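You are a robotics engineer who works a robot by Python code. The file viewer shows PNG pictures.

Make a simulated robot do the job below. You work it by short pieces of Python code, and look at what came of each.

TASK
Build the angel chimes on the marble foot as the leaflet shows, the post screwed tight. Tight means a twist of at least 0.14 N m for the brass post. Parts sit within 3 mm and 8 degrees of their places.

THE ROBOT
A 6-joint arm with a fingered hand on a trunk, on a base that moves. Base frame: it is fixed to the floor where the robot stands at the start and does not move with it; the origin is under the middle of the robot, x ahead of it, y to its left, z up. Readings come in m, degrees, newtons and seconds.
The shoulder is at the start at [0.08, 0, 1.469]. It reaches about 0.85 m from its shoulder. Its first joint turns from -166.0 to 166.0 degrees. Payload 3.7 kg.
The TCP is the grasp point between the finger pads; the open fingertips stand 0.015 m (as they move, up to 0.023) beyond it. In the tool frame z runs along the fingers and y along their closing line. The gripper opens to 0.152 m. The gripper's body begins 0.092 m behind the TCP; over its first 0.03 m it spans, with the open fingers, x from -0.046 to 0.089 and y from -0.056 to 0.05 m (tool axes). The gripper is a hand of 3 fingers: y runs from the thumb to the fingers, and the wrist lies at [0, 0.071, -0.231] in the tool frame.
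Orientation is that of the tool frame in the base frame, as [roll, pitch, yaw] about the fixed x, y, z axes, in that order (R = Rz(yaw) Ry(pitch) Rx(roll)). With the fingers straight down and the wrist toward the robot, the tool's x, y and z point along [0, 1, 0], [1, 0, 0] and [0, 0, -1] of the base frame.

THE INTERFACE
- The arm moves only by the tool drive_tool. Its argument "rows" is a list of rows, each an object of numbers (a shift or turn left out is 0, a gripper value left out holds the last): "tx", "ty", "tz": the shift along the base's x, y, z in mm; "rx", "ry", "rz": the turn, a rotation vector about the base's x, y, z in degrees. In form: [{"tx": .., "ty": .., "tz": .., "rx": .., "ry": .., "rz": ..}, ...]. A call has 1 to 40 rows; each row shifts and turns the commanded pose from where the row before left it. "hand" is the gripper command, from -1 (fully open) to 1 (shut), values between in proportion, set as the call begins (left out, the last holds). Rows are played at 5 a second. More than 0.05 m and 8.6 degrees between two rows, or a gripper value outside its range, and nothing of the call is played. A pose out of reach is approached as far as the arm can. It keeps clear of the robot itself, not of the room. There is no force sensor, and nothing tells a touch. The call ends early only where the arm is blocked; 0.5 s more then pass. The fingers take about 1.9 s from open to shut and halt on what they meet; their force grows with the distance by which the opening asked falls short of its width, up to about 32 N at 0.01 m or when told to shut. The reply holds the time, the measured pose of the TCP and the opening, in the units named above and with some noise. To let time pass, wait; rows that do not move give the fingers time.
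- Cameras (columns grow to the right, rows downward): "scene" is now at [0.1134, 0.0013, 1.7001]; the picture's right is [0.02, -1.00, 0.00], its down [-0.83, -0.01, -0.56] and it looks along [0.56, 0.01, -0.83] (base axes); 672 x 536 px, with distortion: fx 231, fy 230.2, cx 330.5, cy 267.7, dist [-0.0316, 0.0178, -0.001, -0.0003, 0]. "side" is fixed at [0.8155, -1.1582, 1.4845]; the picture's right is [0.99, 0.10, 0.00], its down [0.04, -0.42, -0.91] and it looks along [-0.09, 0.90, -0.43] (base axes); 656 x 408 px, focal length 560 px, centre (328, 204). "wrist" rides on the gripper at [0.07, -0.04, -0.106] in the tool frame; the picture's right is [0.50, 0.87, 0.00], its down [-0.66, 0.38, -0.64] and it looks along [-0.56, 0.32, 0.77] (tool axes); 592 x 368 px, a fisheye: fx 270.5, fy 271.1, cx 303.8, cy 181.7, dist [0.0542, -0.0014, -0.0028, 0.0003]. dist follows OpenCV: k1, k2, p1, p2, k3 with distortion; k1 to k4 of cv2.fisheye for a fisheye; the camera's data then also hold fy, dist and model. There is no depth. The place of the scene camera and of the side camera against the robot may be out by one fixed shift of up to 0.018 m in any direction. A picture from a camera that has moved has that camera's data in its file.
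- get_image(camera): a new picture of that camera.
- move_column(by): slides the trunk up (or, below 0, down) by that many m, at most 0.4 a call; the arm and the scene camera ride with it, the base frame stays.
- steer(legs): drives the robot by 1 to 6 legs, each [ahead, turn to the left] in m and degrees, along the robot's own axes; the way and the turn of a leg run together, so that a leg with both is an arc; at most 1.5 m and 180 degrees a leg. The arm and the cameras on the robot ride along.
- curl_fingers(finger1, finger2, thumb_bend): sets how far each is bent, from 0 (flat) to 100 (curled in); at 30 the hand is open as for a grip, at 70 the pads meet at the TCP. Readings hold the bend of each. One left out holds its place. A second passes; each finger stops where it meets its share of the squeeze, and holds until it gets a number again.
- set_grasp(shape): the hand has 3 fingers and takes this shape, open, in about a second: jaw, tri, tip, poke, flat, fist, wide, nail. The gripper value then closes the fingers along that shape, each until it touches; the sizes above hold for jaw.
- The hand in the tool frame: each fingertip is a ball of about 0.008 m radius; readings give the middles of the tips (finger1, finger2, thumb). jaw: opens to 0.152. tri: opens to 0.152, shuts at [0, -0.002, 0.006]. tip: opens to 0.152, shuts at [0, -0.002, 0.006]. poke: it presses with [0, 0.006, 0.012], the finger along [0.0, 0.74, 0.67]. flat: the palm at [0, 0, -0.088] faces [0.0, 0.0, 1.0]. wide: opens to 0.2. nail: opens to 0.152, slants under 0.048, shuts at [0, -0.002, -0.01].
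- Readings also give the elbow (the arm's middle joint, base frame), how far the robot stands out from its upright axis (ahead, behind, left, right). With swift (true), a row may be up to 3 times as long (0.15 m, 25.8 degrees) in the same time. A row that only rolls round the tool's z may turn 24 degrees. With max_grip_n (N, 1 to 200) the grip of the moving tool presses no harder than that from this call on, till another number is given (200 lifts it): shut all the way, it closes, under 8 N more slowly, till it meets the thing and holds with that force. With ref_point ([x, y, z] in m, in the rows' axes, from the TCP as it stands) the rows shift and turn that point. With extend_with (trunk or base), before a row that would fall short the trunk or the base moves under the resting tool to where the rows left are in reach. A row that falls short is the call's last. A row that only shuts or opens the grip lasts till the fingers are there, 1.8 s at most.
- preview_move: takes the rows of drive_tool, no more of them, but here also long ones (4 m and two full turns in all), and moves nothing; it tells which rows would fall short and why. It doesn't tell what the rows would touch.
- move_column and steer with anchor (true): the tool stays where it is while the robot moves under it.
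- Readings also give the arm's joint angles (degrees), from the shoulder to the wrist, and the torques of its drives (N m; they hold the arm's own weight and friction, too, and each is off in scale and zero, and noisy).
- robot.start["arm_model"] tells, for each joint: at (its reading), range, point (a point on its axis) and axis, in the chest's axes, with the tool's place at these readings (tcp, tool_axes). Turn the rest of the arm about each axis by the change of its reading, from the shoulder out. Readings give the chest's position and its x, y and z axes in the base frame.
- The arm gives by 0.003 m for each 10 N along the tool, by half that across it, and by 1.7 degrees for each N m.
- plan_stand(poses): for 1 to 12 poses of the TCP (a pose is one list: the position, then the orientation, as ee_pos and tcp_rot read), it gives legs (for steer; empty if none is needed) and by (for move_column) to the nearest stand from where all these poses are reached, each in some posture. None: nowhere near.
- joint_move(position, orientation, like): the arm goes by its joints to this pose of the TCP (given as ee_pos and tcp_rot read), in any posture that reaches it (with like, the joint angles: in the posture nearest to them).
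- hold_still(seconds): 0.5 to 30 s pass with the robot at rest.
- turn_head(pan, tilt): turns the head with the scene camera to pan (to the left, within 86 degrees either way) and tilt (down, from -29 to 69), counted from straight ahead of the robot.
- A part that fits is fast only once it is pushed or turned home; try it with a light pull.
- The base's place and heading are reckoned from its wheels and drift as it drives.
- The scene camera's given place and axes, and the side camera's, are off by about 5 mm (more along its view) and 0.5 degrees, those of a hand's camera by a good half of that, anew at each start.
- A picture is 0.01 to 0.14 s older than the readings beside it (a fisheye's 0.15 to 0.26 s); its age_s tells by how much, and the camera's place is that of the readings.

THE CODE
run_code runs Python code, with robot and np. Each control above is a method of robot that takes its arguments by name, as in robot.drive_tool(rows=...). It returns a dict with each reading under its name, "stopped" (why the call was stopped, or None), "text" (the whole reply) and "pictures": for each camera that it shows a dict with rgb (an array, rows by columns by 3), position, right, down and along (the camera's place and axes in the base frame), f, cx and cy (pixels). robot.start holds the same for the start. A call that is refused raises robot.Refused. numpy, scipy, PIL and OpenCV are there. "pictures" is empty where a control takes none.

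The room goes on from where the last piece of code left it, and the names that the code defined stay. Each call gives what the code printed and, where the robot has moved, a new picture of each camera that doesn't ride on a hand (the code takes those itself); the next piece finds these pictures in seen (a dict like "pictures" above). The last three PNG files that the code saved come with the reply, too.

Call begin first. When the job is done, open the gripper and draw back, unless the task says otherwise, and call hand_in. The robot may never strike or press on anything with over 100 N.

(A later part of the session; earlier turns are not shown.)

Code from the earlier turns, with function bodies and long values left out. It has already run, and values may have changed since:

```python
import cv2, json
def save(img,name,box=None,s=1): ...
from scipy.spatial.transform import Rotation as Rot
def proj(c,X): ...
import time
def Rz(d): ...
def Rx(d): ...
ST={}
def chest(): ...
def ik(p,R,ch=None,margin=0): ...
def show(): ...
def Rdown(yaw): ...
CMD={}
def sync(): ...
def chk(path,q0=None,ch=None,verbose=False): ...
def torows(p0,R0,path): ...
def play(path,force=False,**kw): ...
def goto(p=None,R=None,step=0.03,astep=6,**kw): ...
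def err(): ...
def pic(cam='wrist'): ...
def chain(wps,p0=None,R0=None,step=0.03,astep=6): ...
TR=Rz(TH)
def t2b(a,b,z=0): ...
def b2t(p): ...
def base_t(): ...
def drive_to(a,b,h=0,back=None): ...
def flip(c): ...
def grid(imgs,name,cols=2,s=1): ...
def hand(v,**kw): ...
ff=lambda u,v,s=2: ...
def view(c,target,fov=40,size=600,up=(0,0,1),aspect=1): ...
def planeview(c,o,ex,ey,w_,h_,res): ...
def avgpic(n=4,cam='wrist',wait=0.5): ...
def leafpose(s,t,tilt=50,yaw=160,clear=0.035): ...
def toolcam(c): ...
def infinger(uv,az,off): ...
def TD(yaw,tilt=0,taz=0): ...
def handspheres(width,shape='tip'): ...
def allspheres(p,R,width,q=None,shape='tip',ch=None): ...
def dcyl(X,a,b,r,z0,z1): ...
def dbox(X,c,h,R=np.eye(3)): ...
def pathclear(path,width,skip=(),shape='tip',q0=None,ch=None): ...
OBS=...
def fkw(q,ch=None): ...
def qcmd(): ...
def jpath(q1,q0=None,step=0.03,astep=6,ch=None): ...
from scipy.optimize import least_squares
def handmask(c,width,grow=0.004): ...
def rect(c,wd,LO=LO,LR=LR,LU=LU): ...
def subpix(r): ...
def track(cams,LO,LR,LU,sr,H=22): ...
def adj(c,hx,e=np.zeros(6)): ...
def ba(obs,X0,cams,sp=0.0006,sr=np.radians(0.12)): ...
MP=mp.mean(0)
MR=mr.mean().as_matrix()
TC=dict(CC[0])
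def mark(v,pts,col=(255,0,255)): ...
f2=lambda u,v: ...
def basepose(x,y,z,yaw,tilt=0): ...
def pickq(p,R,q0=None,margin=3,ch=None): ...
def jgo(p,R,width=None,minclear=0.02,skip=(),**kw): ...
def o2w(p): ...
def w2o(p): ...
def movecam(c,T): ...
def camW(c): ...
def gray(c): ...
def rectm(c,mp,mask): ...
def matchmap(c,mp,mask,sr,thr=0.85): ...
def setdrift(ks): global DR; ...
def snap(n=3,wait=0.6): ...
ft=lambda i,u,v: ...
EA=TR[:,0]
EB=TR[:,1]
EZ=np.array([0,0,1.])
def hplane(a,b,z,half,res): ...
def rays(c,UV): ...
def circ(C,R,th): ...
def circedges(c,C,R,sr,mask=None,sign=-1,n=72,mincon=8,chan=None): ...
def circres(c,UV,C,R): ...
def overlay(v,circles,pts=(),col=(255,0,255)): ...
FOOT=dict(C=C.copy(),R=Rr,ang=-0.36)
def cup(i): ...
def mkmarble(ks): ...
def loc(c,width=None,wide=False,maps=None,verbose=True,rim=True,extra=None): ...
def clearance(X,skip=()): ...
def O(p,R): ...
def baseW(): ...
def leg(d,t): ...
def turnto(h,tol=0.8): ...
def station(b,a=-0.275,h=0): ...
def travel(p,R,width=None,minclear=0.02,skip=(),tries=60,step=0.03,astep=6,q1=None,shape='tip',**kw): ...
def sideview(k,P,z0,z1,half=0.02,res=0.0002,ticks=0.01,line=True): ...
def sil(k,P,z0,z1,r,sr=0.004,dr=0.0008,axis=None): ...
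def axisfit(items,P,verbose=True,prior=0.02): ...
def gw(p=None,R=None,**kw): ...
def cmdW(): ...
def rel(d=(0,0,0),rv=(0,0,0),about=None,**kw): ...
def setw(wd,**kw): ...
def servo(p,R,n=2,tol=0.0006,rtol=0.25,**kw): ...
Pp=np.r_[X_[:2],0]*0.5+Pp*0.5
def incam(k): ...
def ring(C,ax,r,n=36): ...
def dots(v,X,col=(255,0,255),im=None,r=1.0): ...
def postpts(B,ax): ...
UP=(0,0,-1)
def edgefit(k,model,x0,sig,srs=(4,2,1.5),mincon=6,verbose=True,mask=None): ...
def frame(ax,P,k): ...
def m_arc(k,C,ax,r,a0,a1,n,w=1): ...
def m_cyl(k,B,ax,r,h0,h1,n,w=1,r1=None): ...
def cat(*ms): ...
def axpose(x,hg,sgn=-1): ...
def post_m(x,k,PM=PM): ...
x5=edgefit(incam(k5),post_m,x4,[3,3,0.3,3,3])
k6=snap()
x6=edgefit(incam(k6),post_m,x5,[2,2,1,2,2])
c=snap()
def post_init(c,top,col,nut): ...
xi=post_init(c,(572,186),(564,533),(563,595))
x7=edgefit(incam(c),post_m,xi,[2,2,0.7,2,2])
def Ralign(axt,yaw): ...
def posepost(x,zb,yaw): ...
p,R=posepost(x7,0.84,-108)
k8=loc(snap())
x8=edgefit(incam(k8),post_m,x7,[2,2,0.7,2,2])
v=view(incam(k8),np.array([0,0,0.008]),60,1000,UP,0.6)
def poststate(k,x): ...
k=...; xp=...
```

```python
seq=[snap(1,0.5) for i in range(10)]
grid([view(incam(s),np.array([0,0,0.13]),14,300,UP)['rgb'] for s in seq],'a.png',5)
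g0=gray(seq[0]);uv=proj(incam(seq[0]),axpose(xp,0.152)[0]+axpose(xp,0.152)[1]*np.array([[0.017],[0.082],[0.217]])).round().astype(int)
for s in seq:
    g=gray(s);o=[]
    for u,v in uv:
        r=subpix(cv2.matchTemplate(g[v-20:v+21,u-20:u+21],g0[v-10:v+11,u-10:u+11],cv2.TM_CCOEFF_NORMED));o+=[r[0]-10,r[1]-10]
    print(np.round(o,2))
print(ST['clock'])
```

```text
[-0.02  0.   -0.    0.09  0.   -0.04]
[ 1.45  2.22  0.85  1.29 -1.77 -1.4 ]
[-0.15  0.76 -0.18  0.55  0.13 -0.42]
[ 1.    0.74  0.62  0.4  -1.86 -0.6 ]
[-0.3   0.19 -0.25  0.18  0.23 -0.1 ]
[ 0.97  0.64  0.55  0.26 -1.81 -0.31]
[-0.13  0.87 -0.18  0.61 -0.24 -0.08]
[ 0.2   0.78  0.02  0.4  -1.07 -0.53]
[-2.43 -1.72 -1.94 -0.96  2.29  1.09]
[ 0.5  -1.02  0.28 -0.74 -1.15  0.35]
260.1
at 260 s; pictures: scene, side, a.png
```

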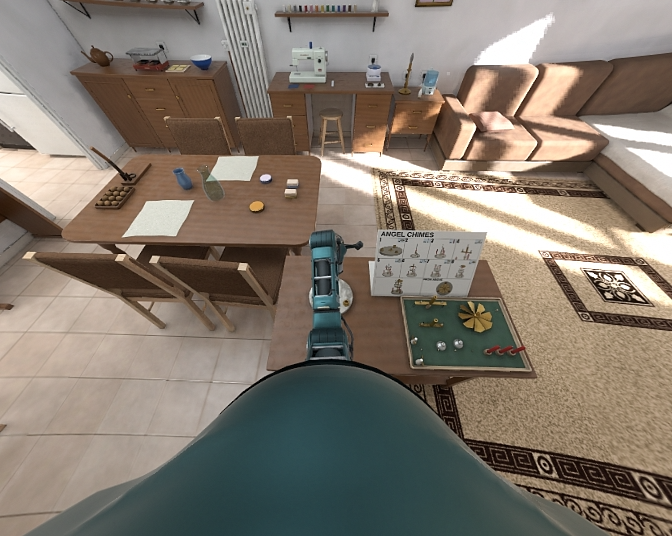

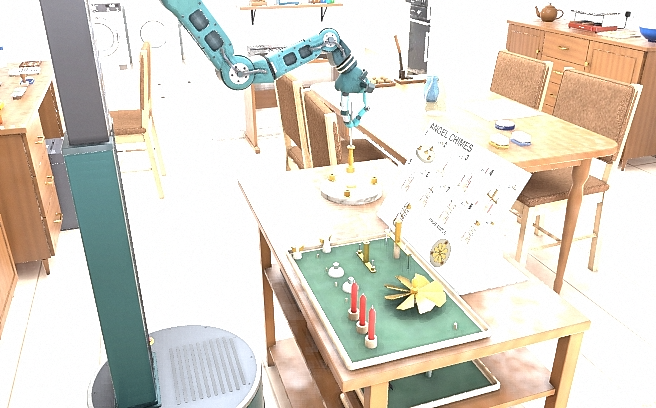

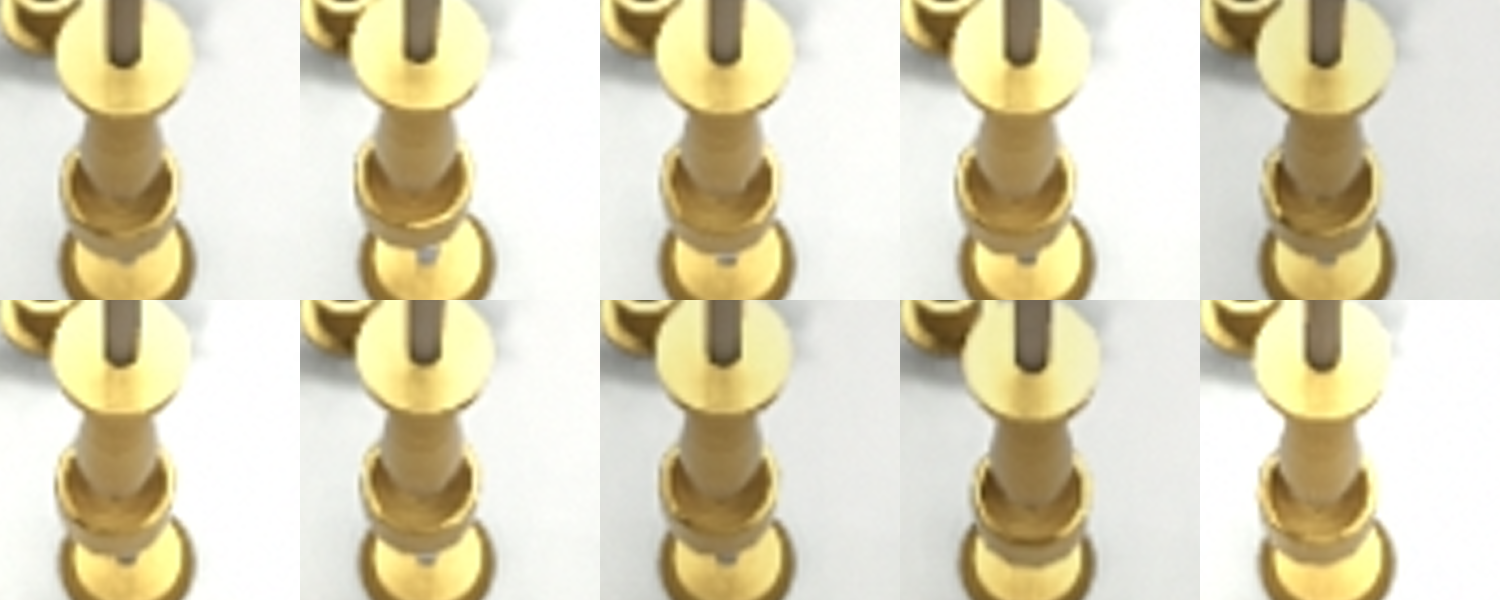

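```python
def postmean(n=8,x0=None,dt=0.5):
    seq=[snap(1,dt) for i in range(n)];x0=xp if x0 is None else x0
    xs=np.array([edgefit(incam(s),post_m,x0,[1,1,0.7,1.5,1.5],srs=(5,3,1.5),verbose=False) for s in seq])
    c=dict(seq[-1]);c['rgb']=np.mean([s['rgb'] for s in seq],0).round().astype(np.uint8);k=loc(c)
    Bs=np.array([axpose(x,0.152)[0] for x in xs]);x=xs.mean(0);print(' in hand',x.round(2),'sd bottom',(Bs.std(0)*1000).round(1));Bw,aw=poststate(k,x)
    return k,x,Bw,aw,seq
xp=np.array([0,2.5,6.6,-3,-0.3])
k,xp,Bw,aw,seq=postmean(8)
rel(np.r_[FOOT['C'][:2],0.821]-Bw,step=0.004)
k,xp,Bw,aw,seq=postmean(8)
grid([view(incam(s),np.array([0,0,0.13]),14,300,UP)['rgb'] for s in seq],'a.png',4)
```

```text
loc 7 46 med 0.30 corr [ 1.4 -0.3 -0.7 -0.6 -0.8  0.4] sd [0.4 0.4 0.2 1.  1.  1.1]
 in hand [-0.17  2.49  6.78 -3.14 -0.23] sd bottom [0.7 0.9 0.4]
  bottom vs stud mm [ -1.6  -1.9 844.9] tilt deg [-0.19  0.99]
loc 6 40 med 0.31 corr [ 1.3 -0.4  0.2 -0.5 -0.6  0.3] sd [0.3 0.3 0.2 1.1 1.1 1.1]
 in hand [ 0.09  2.31  6.41 -3.02 -0.11] sd bottom [1.7 1.1 0.5]
  bottom vs stud mm [  0.9   0.2 819.8] tilt deg [-0.36  0.82]
at 270 s; pictures: scene, side, a.png
```

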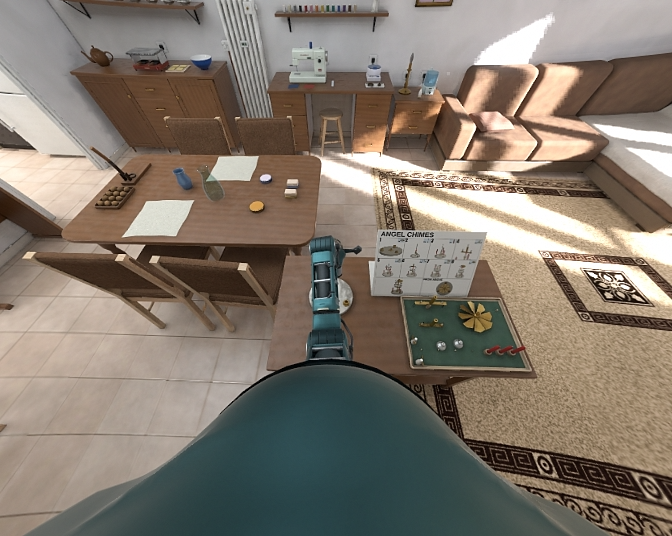

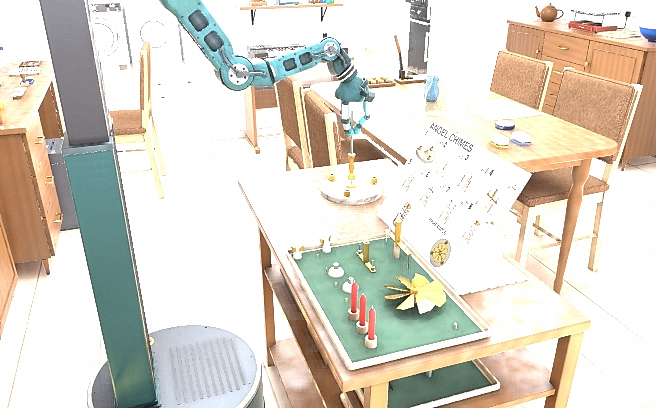

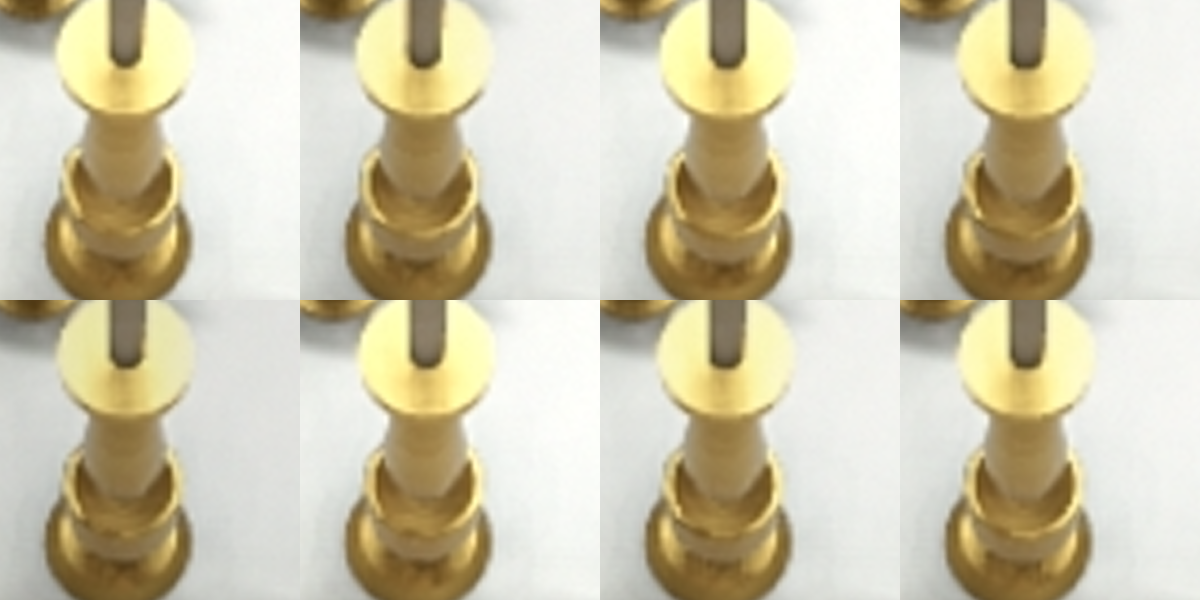

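```python
print(ST['joint torques'])
rel(-EA*0.0008+[0,0,-0.002],step=0.001);rel([0,0,-0.006],step=0.0007)
k,xp,Bw,aw,seq=postmean(5);print(ST['joint torques'],ST['fingertips'],(cmdW()[0]-k['pt'])*1000)
grid([view(incam(s),np.array([0,0,0.13]),14,300,UP)['rgb'] for s in seq],'a.png',5)
```

```text
[0.05, 13.05, -0.25, 5.56, -0.14, 0.64, 0.03]
loc 6 39 med 0.26 corr [ 0.7 -0.7 -1.2 -0.8 -0.4  0.3] sd [0.3 0.3 0.2 1.1 1.1 1.1]
 in hand [-0.14  2.4   6.05 -2.63 -0.75] sd bottom [0.1 0.1 0.1]
  bottom vs stud mm [ -0.6   2.5 813.8] tilt deg [0.05 0.37]
[0.08, 10.71, -0.21, 3.99, -0.07, 0.36, 0.02] [[0.0082, 0.0052, 0.0047], [-0.0071, 0.004, 0.0061], [0.0005, -0.0069, 0.0058]] [ 1.3678  0.1169 -5.8749]
at 276 s; pictures: scene, side, a.png
```

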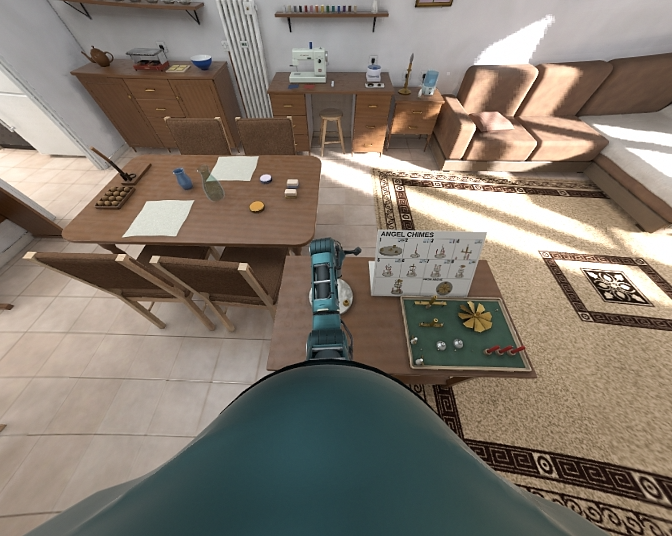

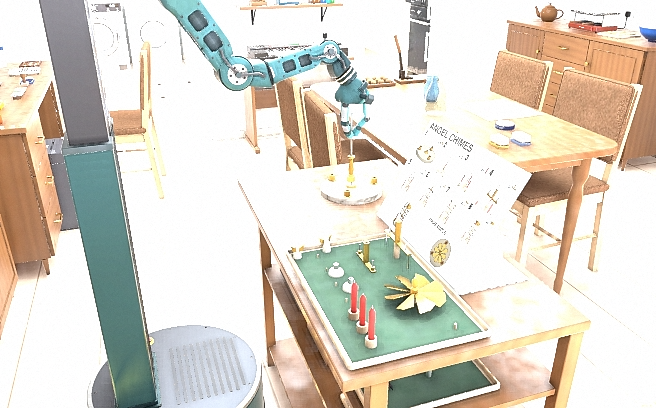

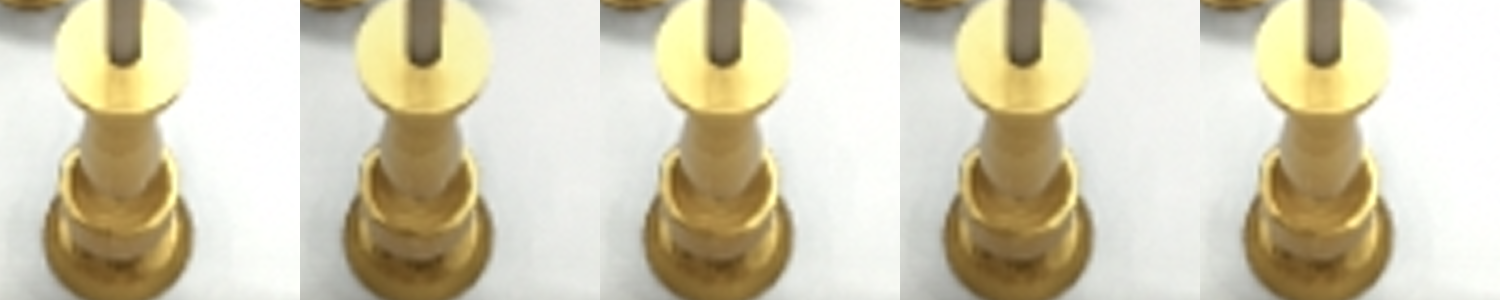

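```python
FC=np.r_[FOOT['C'][:2],0]
def ovpost(k,Bw,aw,fov=11,size=650):
    v=view(k,FC+[0,0,0.85],fov,size)
    im=dots(v,np.r_[ring(Bw+aw*0.017,aw,0.0127),ring(Bw+aw*0.0818,aw,0.011),ring(Bw,aw,0.0127,24)])
    return dots(v,np.r_[ring(FC+[0,0,0.7985],EZ,0.0175),ring(FC+[0,0,0.8045],EZ,0.014)],(0,0,255),im)
grid([ovpost(k,Bw,aw,16),ovpost(k,FC+[0,0,Bw[2]],EZ,16)],'a.png',2)
```

```text
at 276 s; pictures: a.png
```

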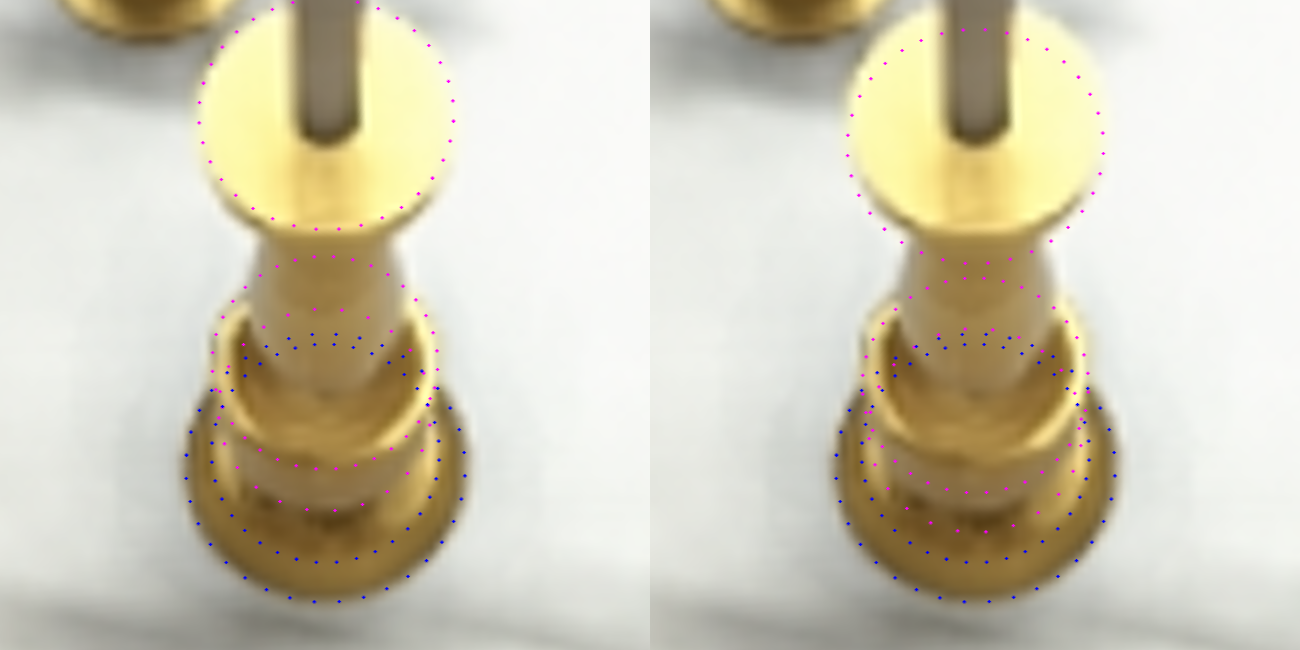

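```python
REF=dict(g=gray(k['raw']),x=xp.copy())
HS=np.array([[0.012],[0.082],[0.215]])
def posttrack(s):
    B,ax=axpose(REF['x'],0.152);t=incam(s);uv0=proj(t,B+ax*HS);g=gray(s);d=[]
    for (u,v),H in zip(uv0.round().astype(int),(12,13,10)):
        r=subpix(cv2.matchTemplate(g[v-H-12:v+H+13,u-H-12:u+H+13],REF['g'][v-H:v+H+1,u-H:u+H+1],cv2.TM_CCOEFF_NORMED));d.append([r[0]-12,r[1]-12])
    def f(x):
        B,ax=axpose(x,0.152);return np.r_[((proj(t,B+ax*HS)-uv0-d)/[[0.5],[0.3],[0.3]]).ravel(),(x[:3]-REF['x'][:3])/[0.7,0.7,2]]
    return least_squares(f,REF['x']).x
def postmean(n=8,dt=0.5):
    seq=[snap(1,dt) for i in range(n)];xs=np.array([posttrack(s) for s in seq])
    c=dict(seq[-1]);c['rgb']=np.mean([s['rgb'] for s in seq],0).round().astype(np.uint8);k=loc(c)
    Bs=np.array([axpose(x,0.152)[0] for x in xs]);x=xs.mean(0);print(' in hand',x.round(2),'sd bottom',(Bs.std(0)*1000).round(1));Bw,aw=poststate(k,x)
    return k,x,Bw,aw,seq
rel([0,0,0.005],step=0.002);rel(-EB*0.0025+EA*0.0005)
k,xp,Bw,aw,seq=postmean(8);print(ST['joint torques'])
save(ovpost(k,Bw,aw,16),'a.png')
```

```text
loc 7 40 med 0.35 corr [-0.5 -0.7 -1.1 -1.1  0.5  0.7] sd [0.3 0.3 0.2 1.1 1.1 1.1]
 in hand [-0.12  2.36  6.64 -2.55 -0.43] sd bottom [0.3 0.6 0.1]
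  bottom vs stud mm [ -1.    0.3 816.8] tilt deg [-0.2   0.28]
[0.08, 13.0, -0.25, 5.61, -0.13, 0.64, 0.02]
at 282 s; pictures: scene, side, a.png
```

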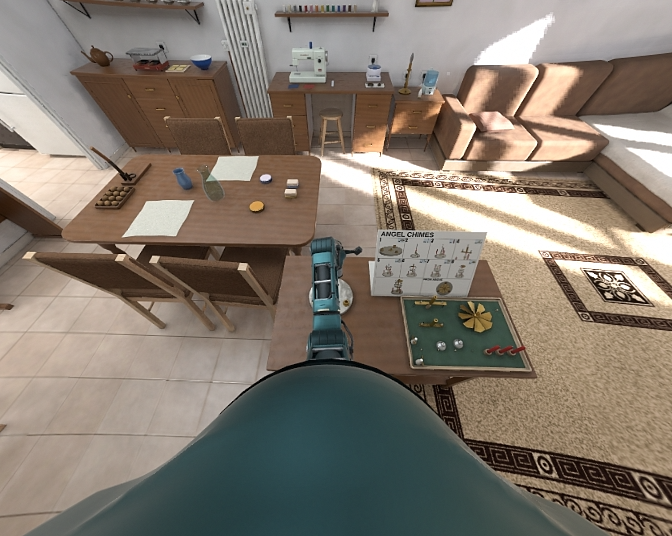

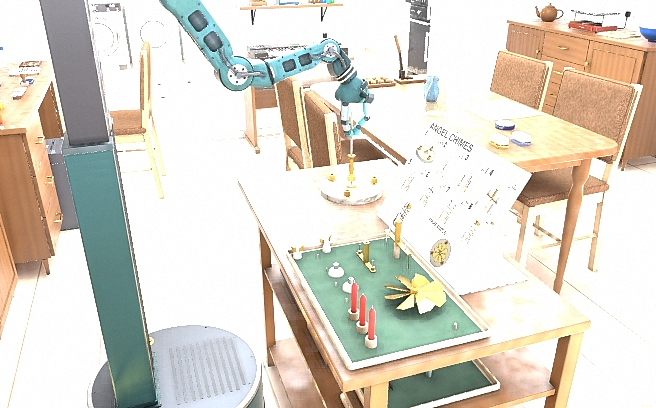

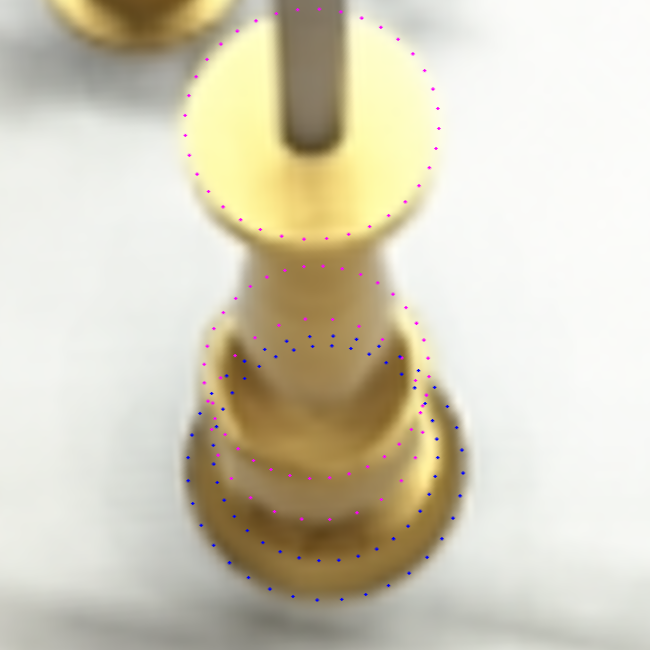

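```python
rel(EA*0.0012-EB*0.0002);rel([0,0,-0.006],step=0.0006)
k,xp,Bw,aw,seq=postmean(4);print(ST['joint torques'])
save(ovpost(k,Bw,aw,16),'a.png')
```

```text
loc 8 40 med 0.38 corr [ 0.3 -0.7 -0.5 -0.5  0.   0.4] sd [0.3 0.3 0.2 1.1 1.1 1.1]
 in hand [-0.16  2.38  6.71 -2.33 -0.91] sd bottom [0. 0. 0.]
  bottom vs stud mm [  0.2   0.5 810.4] tilt deg [ 0.15 -0.05]
[0.11, 13.16, -0.27, 5.59, -0.14, 0.64, 0.02]
at 287 s; pictures: scene, side, a.png
```

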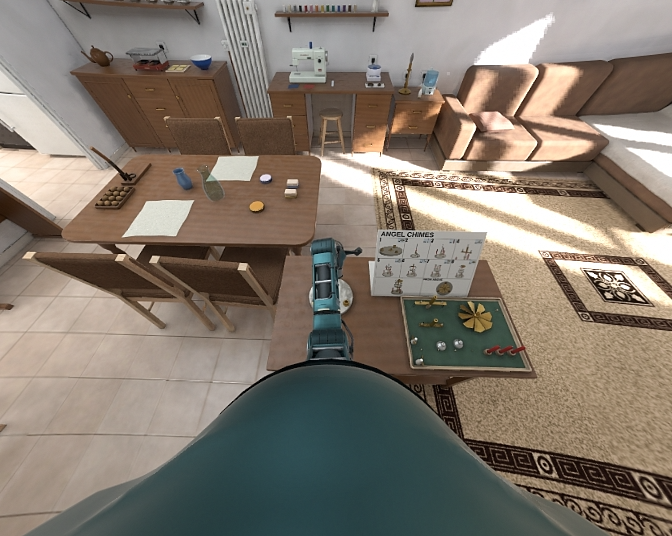

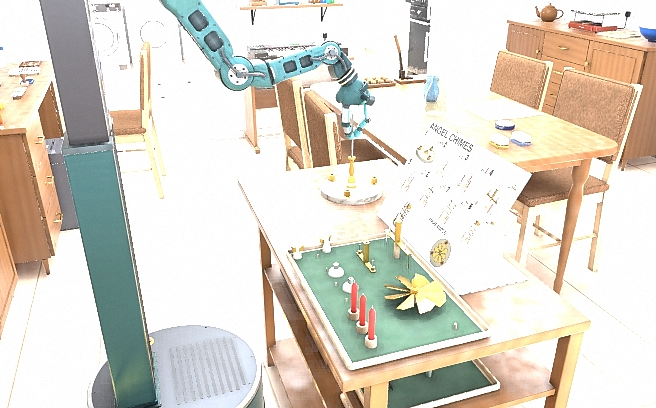

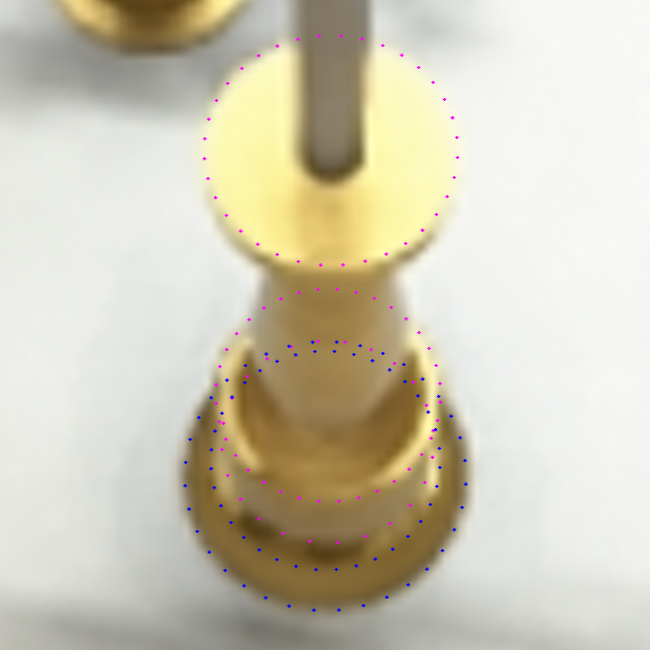

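```python
for i in range(4):
    rel([0,0,-0.002],step=0.001);k,xp,Bw,aw,seq=postmean(2);print(ST['joint torques'])
    if ST['joint torques'][3]<4.7: break
save(ovpost(k,Bw,aw,16),'a.png')
```

```text
loc 7 40 med 0.43 corr [ 0.5 -1.2  0.5 -0.8  0.   0.3] sd [0.3 0.3 0.2 1.1 1.1 1.1]
 in hand [-0.13  2.4   6.68 -2.3  -0.97] sd bottom [0. 0. 0.]
  bottom vs stud mm [  0.3   0.6 808.8] tilt deg [ 0.18 -0.14]
[0.07, 13.03, -0.27, 5.62, -0.13, 0.64, 0.03]
loc 8 37 med 0.40 corr [ 1.5 -0.6 -1.  -0.6 -0.8  0.4] sd [0.3 0.3 0.2 1.1 1.1 1.1]
 in hand [-0.09  2.4   6.67 -2.3  -0.67] sd bottom [0. 0. 0.]
  bottom vs stud mm [ -0.3   1.1 806.2] tilt deg [-0.08  0.11]
[0.4, 13.65, -0.23, 6.01, -0.3, 0.79, -0.01]
loc 8 36 med 0.32 corr [ 1.5 -0.7 -0.9 -0.7 -0.7  0.3] sd [0.3 0.3 0.2 1.1 1.1 1.1]
 in hand [-0.06  2.79  6.56 -2.42 -0.66] sd bottom [0. 0. 0.]
  bottom vs stud mm [ -0.3   1.  806.1] tilt deg [-0.06  0.23]
[0.14, 13.45, -0.28, 5.59, -0.17, 1.0, 0.05]
loc 6 37 med 0.28 corr [ 0.3 -0.1 -0.4 -0.3  0.1  0.2] sd [0.3 0.3 0.2 1.1 1.1 1.1]
 in hand [ 0.12  3.04  6.03 -2.4  -0.76] sd bottom [0.  0.  0.1]
  bottom vs stud mm [ -0.2   0.9 806.1] tilt deg [0.04 0.12]
[0.27, 12.35, -0.28, 4.81, -0.17, 1.01, 0.06]
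at 295 s; pictures: scene, side, a.png
```

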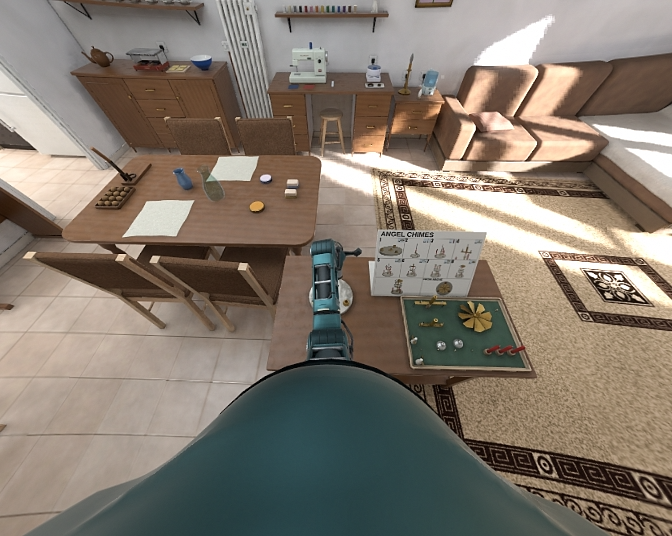

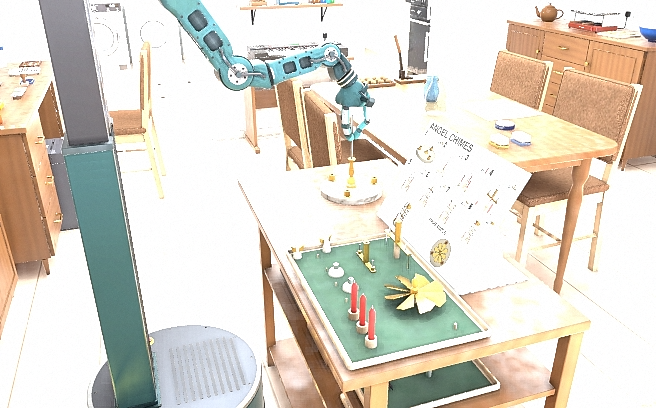

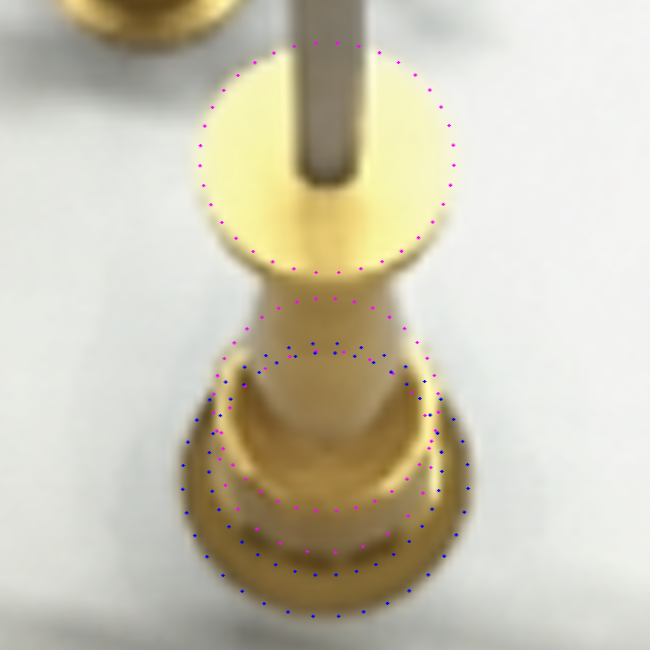

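```python
def grip_off(): return CMD['R']@(xp[:3]*1e-3)
LOG=[]
for i in range(3):
    rel(rv=(0,0,-30),about=grip_off(),astep=4)
    k=loc(snap(2));xe=edgefit(incam(k),post_m,xp,[1,1,1,1,1],verbose=False);print(xe.round(2));Bw,aw=poststate(k,xe);print(ST['joint angles'],ST['joint torques']);LOG.append(k)
grid([view(incam(s),np.array([0.003,0.003,0.13]),12,450,UP)['rgb'] for s in [seq[-1]]+LOG],'a.png',4)
```

```text
loc 11 37 med 0.29 corr [-0.2 -0.7 -0.4 -0.9  0.4  1.1] sd [0.3 0.3 0.2 1.1 1.1 1. ]
[ 0.56  2.95  5.42 -2.03 -0.89]
  bottom vs stud mm [  0.2   1.1 806.7] tilt deg [-0.15 -0.2 ]
[-7.8, 28.3, 0.0, 71.0, -32.8, -74.6, -121.6] [0.91, 12.51, -0.25, 4.4, -0.64, 0.5, 0.04]
loc 13 37 med 0.25 corr [ 0.9  0.1 -0.5 -0.3 -0.5  0.7] sd [0.3 0.3 0.2 1.1 1.1 1. ]
[ 0.72  2.3   4.93 -1.93 -0.89]
  bottom vs stud mm [  0.2   0.4 807. ] tilt deg [-0.29  0.07]
[-9.9, 35.6, 0.0, 57.8, -40.7, -89.6, -92.3] [0.3, 12.77, -0.21, 3.71, -0.41, -0.05, 0.01]
loc 33 38 med 0.32 corr [ 0.3 -1.3 -1.2 -1.1 -0.1  1. ] sd [0.2 0.2 0.2 0.5 0.7 0.4]
[ 0.09  2.75  5.15 -2.12 -0.71]
  bottom vs stud mm [  0.1   0.2 806.4] tilt deg [0.04 0.18]
[-9.4, 46.5, 0.0, 36.3, -37.1, -100.2, -62.9] [0.27, 12.8, -0.22, 2.5, -0.16, -0.72, -0.18]
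at 303 s; pictures: scene, side, a.png
```

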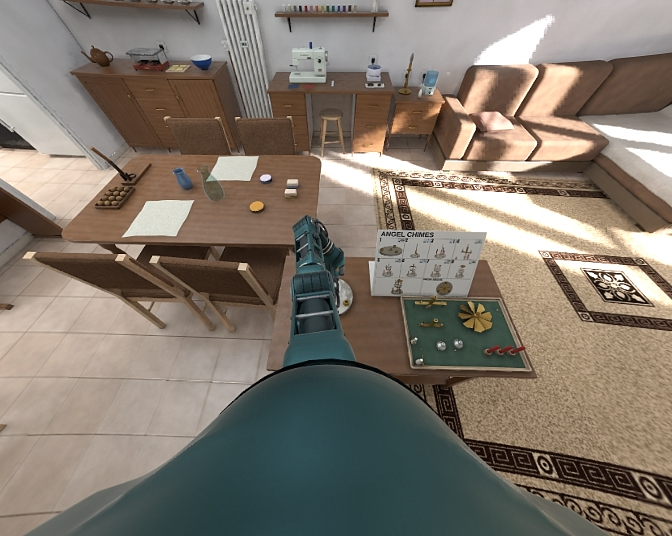

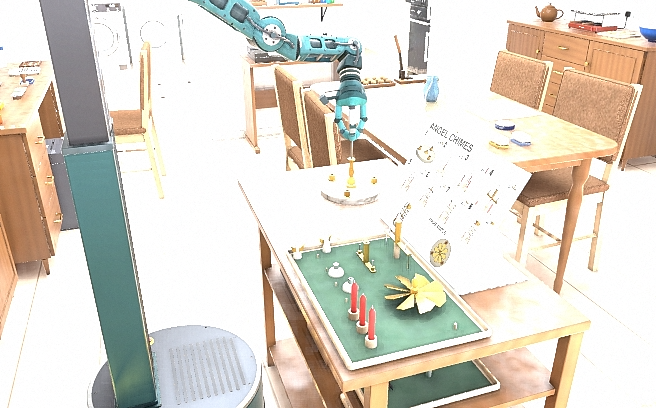

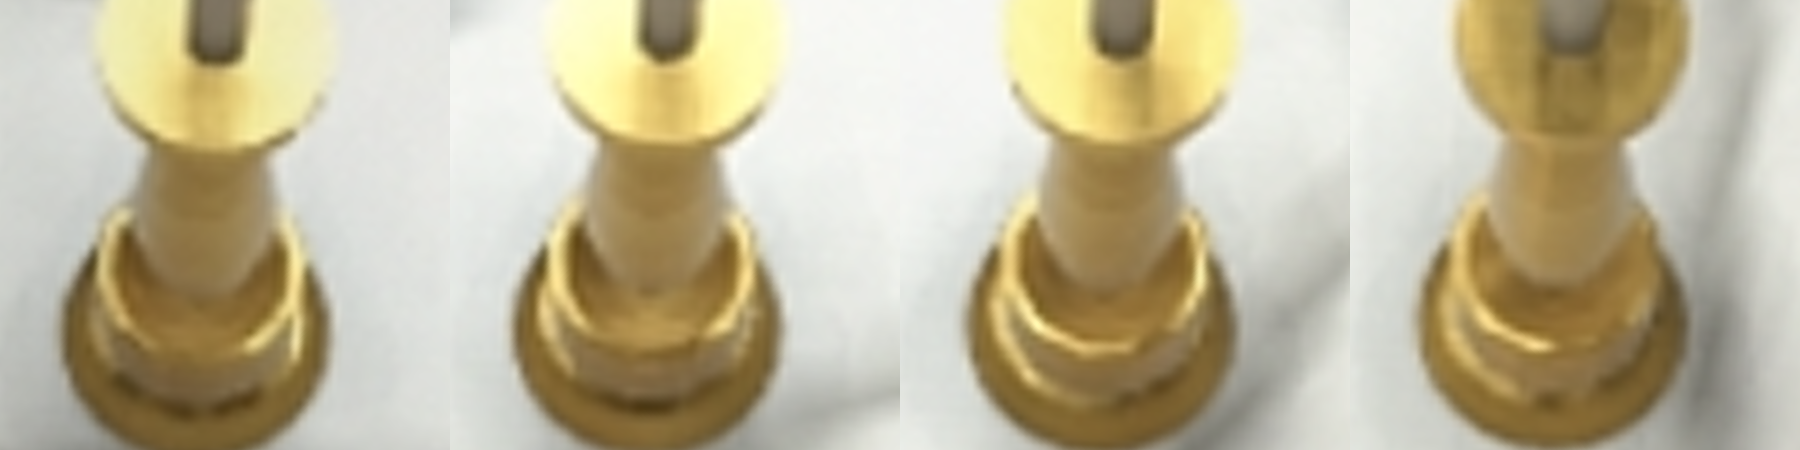

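```python
setw(0.06);kk=loc(snap());setdrift([kk]+LOG)
fc=b2t(FC)
OBS['post']=('c',fc[0],fc[1],0.003,0.8,1.025);OBS['postb']=('c',fc[0],fc[1],0.013,0.8,0.825);OBS['postv']=('c',fc[0],fc[1],0.008,0.8,0.885);OBS['postc']=('c',fc[0],fc[1],0.011,0.883,0.888)
OBS['foot']=('c',fc[0],fc[1],0.095,0.78,0.799)
for i in range(3):
    v=b2t(cup(i));OBS['cup%d'%i]=('c',v[0],v[1],0.011,0.79,0.817)
gw(np.r_[FC[:2],0.99],TD(-150));gw(np.r_[FC[:2],1.05])
# candidate low views of the nut: hand tilted, open, post between the fingers
def lookpose(target,az,el,dist,roll=0,off=0):
    """camera at dist from target, coming from azimuth az (table frame, direction of view), elevation el; off: degrees by which the target lies toward the fingertips' free side"""
    d=TR@np.array([np.cos(np.radians(az))*np.cos(np.radians(el)),np.sin(np.radians(az))*np.cos(np.radians(el)),-np.sin(np.radians(el))])
    x=np.cross(EZ,d);x/=np.linalg.norm(x);y=np.cross(d,x);Rc=np.array([x,y,d]).T@Rz(roll)@Rx(-off)
    R=Rc@MR;return np.array(target)-d*dist-R@MP,R
for az in (0,45,90):
  for el,dist,roll,off in [(35,0.16,0,20),(30,0.17,0,25),(25,0.17,0,25),(20,0.17,90,20),(20,0.17,-90,20),(35,0.13,0,5),(35,0.13,0,-5)]:
    p,R=lookpose(FC+[0,0,0.812],az,el,dist,roll,off);po,Ro=O(p,R);so=ik(po,Ro,(chest()[0]-[0,0,0.15],chest()[1]))
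    print(az,el,dist,roll,off,b2t(p).round(3),[clearance(allspheres(po,Ro,w_)) for w_ in(0.006,0.1)],[q.round(0) for q in so if q[3]>14][:1])
```

```text
loc 29 37 med 0.30 corr [ 0.1  0.2 -1.5 -0.1  0.   1.4] sd [0.2 0.2 0.2 0.5 0.8 0.4]
drift at tool mm [ 2.1785 -2.0196 -0.753 ] rot deg [-0.0517 -0.0163 -0.6478]
0 35 0.16 0 20 [0.321 0.762 0.862] [(np.float64(-0.011991507919747613), 'post'), (np.float64(-0.013692840003776546), 'post')] [array([ -11.,   20.,    0.,   91.,  -36., -103.,  -49.])]
0 30 0.17 0 25 [0.31  0.762 0.878] [(np.float64(-0.011510521651332255), 'postv'), (np.float64(-0.012713060012175103), 'post')] [array([-12.,  13.,   0., 101., -38., -98., -45.])]
0 25 0.17 0 25 [0.304 0.762 0.877] [(np.float64(-0.010069005889118408), 'postc'), (np.float64(-0.012118804042317879), 'post')] [array([-13.,   9.,   0., 103., -39., -93., -40.])]
0 20 0.17 90 20 [0.285 0.723 0.826] [(np.float64(-0.0027785347520816097), 'foot'), (np.float64(-0.016150247528259713), 'foot')] [array([ 25.,   5.,   0.,  86.,  43., -85., -25.])]
0 20 0.17 -90 20 [0.285 0.801 0.826] [(np.float64(-0.003032891814762113), 'foot'), (np.float64(-0.015861036901360252), 'foot')] [array([ -33.,    9.,    0.,   54., -116.,  -82.,  -35.])]
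0 35 0.13 0 5 [0.33  0.762 0.813] [(np.float64(-0.016997021799609456), 'post'), (np.float64(-0.016997021799609456), 'post')] [array([  -9.,   32.,    0.,   64.,  -34., -103.,  -50.])]
0 35 0.13 0 -5 [0.315 0.762 0.794] [(np.float64(-0.016561030736925268), 'foot'), (np.float64(-0.016763079574908774), 'foot')] [array([  -9.,   39.,    0.,   49.,  -32., -104.,  -51.])]
45 35 0.16 0 20 [0.322 0.76  0.862] [(np.float64(-0.011991507919747655), 'post'), (np.float64(-0.01369284000377635), 'post')] [array([  2.,  17.,   0.,  96., -15., -80., -98.])]
45 30 0.17 0 25 [0.314 0.752 0.878] [(np.float64(-0.011510521651332366), 'postv'), (np.float64(-0.012713060012174817), 'post')] [array([  8.,  12.,   0., 102.,  -5., -75., -99.])]
45 25 0.17 0 25 [0.31  0.748 0.877] [(np.float64(-0.010069005889118372), 'postc'), (np.float64(-0.012118804042317808), 'post')] [array([  10.,    9.,    0.,  102.,   -0.,  -70., -100.])]
45 20 0.17 90 20 [0.324 0.707 0.826] [(np.float64(-0.007422896085207279), 'cup2'), (np.float64(-0.016150247528259713), 'foot')] []
45 20 0.17 -90 20 [0.269 0.762 0.826] [(np.float64(-0.0030328918147620697), 'foot'), (np.float64(-0.015861036901360252), 'foot')] [array([ 14.,  -5.,   0.,  72., 151., -47.,  51.])]
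45 35 0.13 0 5 [0.328 0.766 0.813] [(np.float64(-0.016997021799608922), 'post'), (np.float64(-0.016997021799608922), 'post')] [array([ -4.,  25.,   0.,  77., -27., -81., -95.])]
45 35 0.13 0 -5 [0.318 0.756 0.794] [(np.float64(-0.016561030736925268), 'foot'), (np.float64(-0.016763079574908885), 'foot')] [array([ -6.,  28.,   0.,  68., -34., -83., -95.])]
90 35 0.16 0 20 [0.324 0.759 0.862] [(np.float64(-0.01199150791974803), 'post'), (np.float64(-0.013692840003776817), 'post')] [array([  11.,   28.,    0.,   77.,   17.,  -74., -150.])]
90 30 0.17 0 25 [0.324 0.748 0.878] [(np.float64(-0.011510521651332366), 'postv'), (np.float64(-0.012713060012174511), 'post')] [array([  17.,   30.,    0.,   73.,   28.,  -75., -153.])]
90 25 0.17 0 25 [0.324 0.742 0.877] [(np.float64(-0.010069005889117957), 'postc'), (np.float64(-0.012118804042318276), 'post')] [array([  19.,   31.,    0.,   68.,   34.,  -74., -156.])]
90 20 0.17 90 20 [0.363 0.723 0.826] [(np.float64(-0.02051534523604074), 'leaf'), (np.float64(-0.02051534523604074), 'leaf')] []
90 20 0.17 -90 20 [0.284 0.723 0.826] [(np.float64(-0.01432631126107688), 'cup2'), (np.float64(-0.015861036901360363), 'foot')] []
90 35 0.13 0 5 [0.324 0.768 0.813] [(np.float64(-0.016997021799608634), 'post'), (np.float64(-0.016997021799608634), 'post')] [array([   3.,   26.,    0.,   75.,   -1.,  -67., -146.])]
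90 35 0.13 0 -5 [0.324 0.754 0.794] [(np.float64(-0.016561030736925268), 'foot'), (np.float64(-0.016763079574908885), 'foot')] [array([  -0.,   26.,    0.,   72.,  -12.,  -64., -144.])]
at 308 s; pictures: scene, side
```

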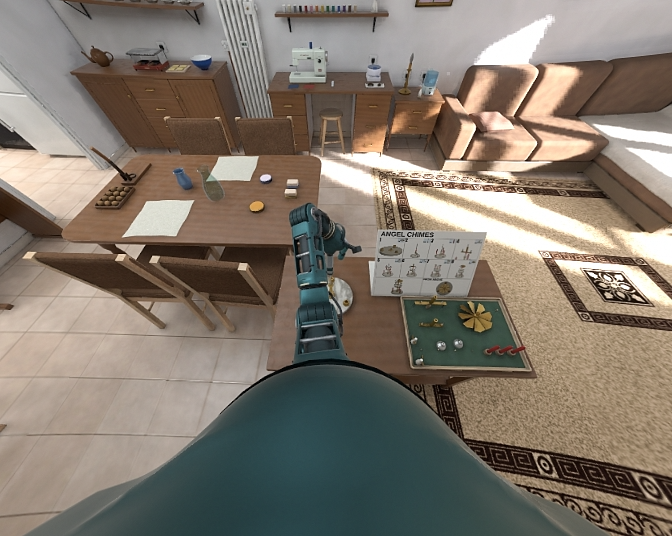

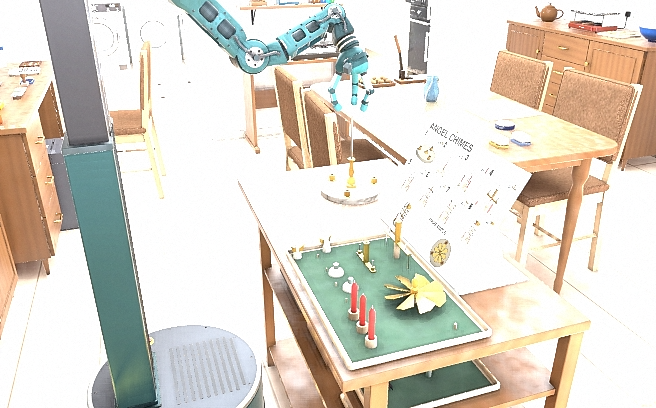

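```python
lib=r'''
def toolmask(width):
    c=dict(TC);c['tcp']=np.zeros(3);c['R']=np.eye(3);return handmask(c,width,0.003)
def findview(target,az,el,dist=(0.06,0.2),width=0.006,size=0.02,n=2500,clear=0.015,seed=0,ch=None,also=None,skip=()):
    rg=np.random.default_rng(seed);m=toolmask(width);m[:3]=m[-3:]=255;m[:,:3]=m[:,-3:]=255;D=cv2.distanceTransform((m==0).astype(np.uint8),cv2.DIST_L2,5);out=[];q0=np.array(ST['joint angles'])
    for i in range(n):
        a=np.radians(rg.uniform(*az));e=np.radians(rg.uniform(*el));ds=rg.uniform(*dist);vs,us=np.nonzero(D[::8,::8]>275*size/ds)
        if not len(us): continue
        j=rg.integers(len(us));dt=rays(TC,np.array([[us[j]*8.,vs[j]*8.]]))[0];d=TR@np.array([np.cos(a)*np.cos(e),np.sin(a)*np.cos(e),-np.sin(e)])
        R=Rot.from_rotvec(d*rg.uniform(0,2*np.pi)).as_matrix()@Rot.align_vectors([d],[dt])[0].as_matrix()
        if R[2,2]>-0.1: continue
        p=np.array(target)-d*ds-R@MP;po,Ro=O(p,R)
        if clearance(allspheres(po,Ro,width),skip)[0]<clear: continue
        if also is not None:
            uv=proj(TC,R.T@(np.array(also)-p))
            if not(0<uv[0]<591 and 0<uv[1]<367) or D[int(uv[1]),int(uv[0])]<25: continue
        so=[q for q in ik(po,Ro,ch,5) if q[3]>20 and q[5]<-15]
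        if not so or clearance(allspheres(po,Ro,width,so[0],ch=ch),skip)[0]<clear: continue
        out.append((ds+np.abs(so[0]-q0).sum()*5e-5,ds,p,R,so[0]))
    out.sort(key=lambda o:o[0]);return out
'''
open('lib15.py','w').write(lib);exec(lib)
t0=time.time()
vs=findview(FC+[0,0,0.812],(-20,100),(15,32),n=5000,ch=(chest()[0]-[0,0,0.1],chest()[1]))
print(time.time()-t0,len(vs))
for o in vs[:8]: print(round(o[1],3),b2t(o[2]).round(3),b2t(o[2]+o[3]@MP).round(3),(TR.T@o[3][:,2]).round(2),o[4].round(0))
```

```text
15.73914623260498 292
0.129 [0.371 0.684 0.843] [0.238 0.681 0.865] [ 0.69 -0.01 -0.73] [ -0.  21.   0.  69. -38. -73. -42.]
0.129 [0.4   0.729 0.848] [0.293 0.647 0.861] [ 0.54  0.5  -0.68] [  9.  27.   0.  60.  -6. -53. -88.]
0.131 [0.363 0.682 0.845] [0.228 0.679 0.846] [ 0.79 -0.14 -0.59] [ -5.  16.   0.  69. -55. -66. -29.]
0.132 [0.325 0.851 0.869] [0.203 0.795 0.854] [ 0.75  0.43 -0.51] [-11.   6.   0.  90. -22. -59. -48.]
0.133 [0.292 0.839 0.869] [0.206 0.735 0.868] [ 0.4   0.71 -0.58] [  3.  10.   0.  90.   8. -66. -95.]
0.134 [0.337 0.661 0.862] [0.214 0.715 0.873] [ 0.63 -0.42 -0.66] [ -8.  23.   0.  65. -52. -92. -17.]
0.134 [0.4   0.742 0.879] [0.317 0.637 0.86 ] [ 0.66  0.59 -0.47] [  12.   18.    0.   67.   16.  -26. -117.]
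0.135 [0.334 0.669 0.865] [0.21  0.72  0.872] [ 0.63 -0.49 -0.6 ] [-12.  24.   0.  59. -60. -94. -14.]
at 308 s; pictures: none, as the robot has not moved
```

```python
vs=findview(FC+[0,0,0.812],(-20,100),(12,28),dist=(0.11,0.17),n=4000)
for o in vs[:5]: print(round(o[1],3),b2t(o[2]).round(3),b2t(o[2]+o[3]@MP).round(3),(TR.T@o[3][:,2]).round(2),o[4].round(0))
setw(0.006,max_grip_n=12);NV=vs[0]
travel(NV[2],NV[3],minclear=0.015);kn=loc(snap(4));show()
grid([sideview(kn,FC,0.79,0.85,0.025,0.00008,0.005)],'a.png',1);save(flip(kn),'b.png',None,2)
```

```text
0.12 [0.276 0.838 0.859] [0.214 0.72  0.839] [ 0.26  0.85 -0.45] [  11.   20.    0.   42.   42.  -39. -138.]
0.122 [0.338 0.673 0.869] [0.214 0.723 0.851] [ 0.78 -0.39 -0.49] [-10.  30.   0.  22. -63. -65.  26.]
0.128 [0.292 0.852 0.862] [0.206 0.748 0.861] [ 0.47  0.65 -0.59] [ -2.  10.   0.  64.  -0. -34. -91.]
0.128 [0.272 0.831 0.848] [0.213 0.709 0.848] [ 0.35  0.72 -0.6 ] [   6.   10.    0.   59.   25.  -28. -132.]
0.131 [0.246 0.826 0.861] [0.22  0.694 0.855] [ 0.14  0.81 -0.57] [  12.   14.    0.   56.   43.  -43. -159.]
Traceback (most recent call last):
  File "code52", line 5, in <module>
    travel(NV[2],NV[3],minclear=0.015);kn=loc(snap(4));show()
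    ~~~~~~^^^^^^^^^^^^^^^^^^^^^^^^^^^^
RuntimeError: no way found
at 310 s; pictures: scene, side
```

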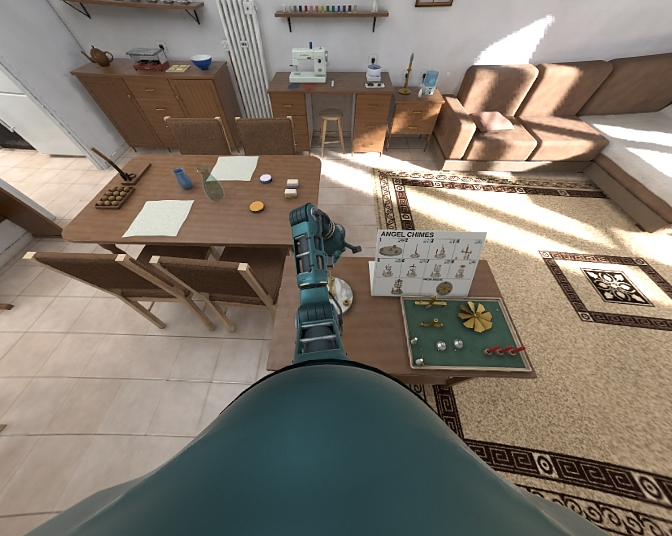

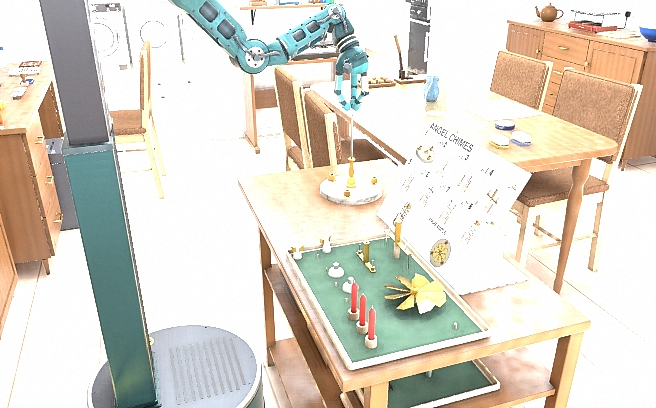

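```python
NV=vs[2]
gw(t2b(0.22,0.80,1.06))
travel(NV[2]+EZ*0.06-EA*0.06,NV[3]);travel(NV[2],NV[3],minclear=0.015);kn=loc(snap(4));show()
grid([sideview(kn,FC,0.79,0.85,0.025,0.00008,0.005)],'a.png',1);save(flip(kn),'b.png',None,2)
```

```text
loc 2 21 med 0.28 corr [-0.6  0.2 -0.3  0.1  0.7  0. ] sd [0.3 0.5 0.3 1.1 0.9 1.1]
t 315.2 pos [0.6654, 0.4841, 0.8716] rot [141.3, 40.3, -151.3] w 0.0052 q [-1.8, 8.3, 0.0, 68.3, -0.5, -36.3, -90.6] base [0.2141, 0.15, 25.5] chz 1.47 stopped None
at 315 s; pictures: scene, side, a.png, b.png
```

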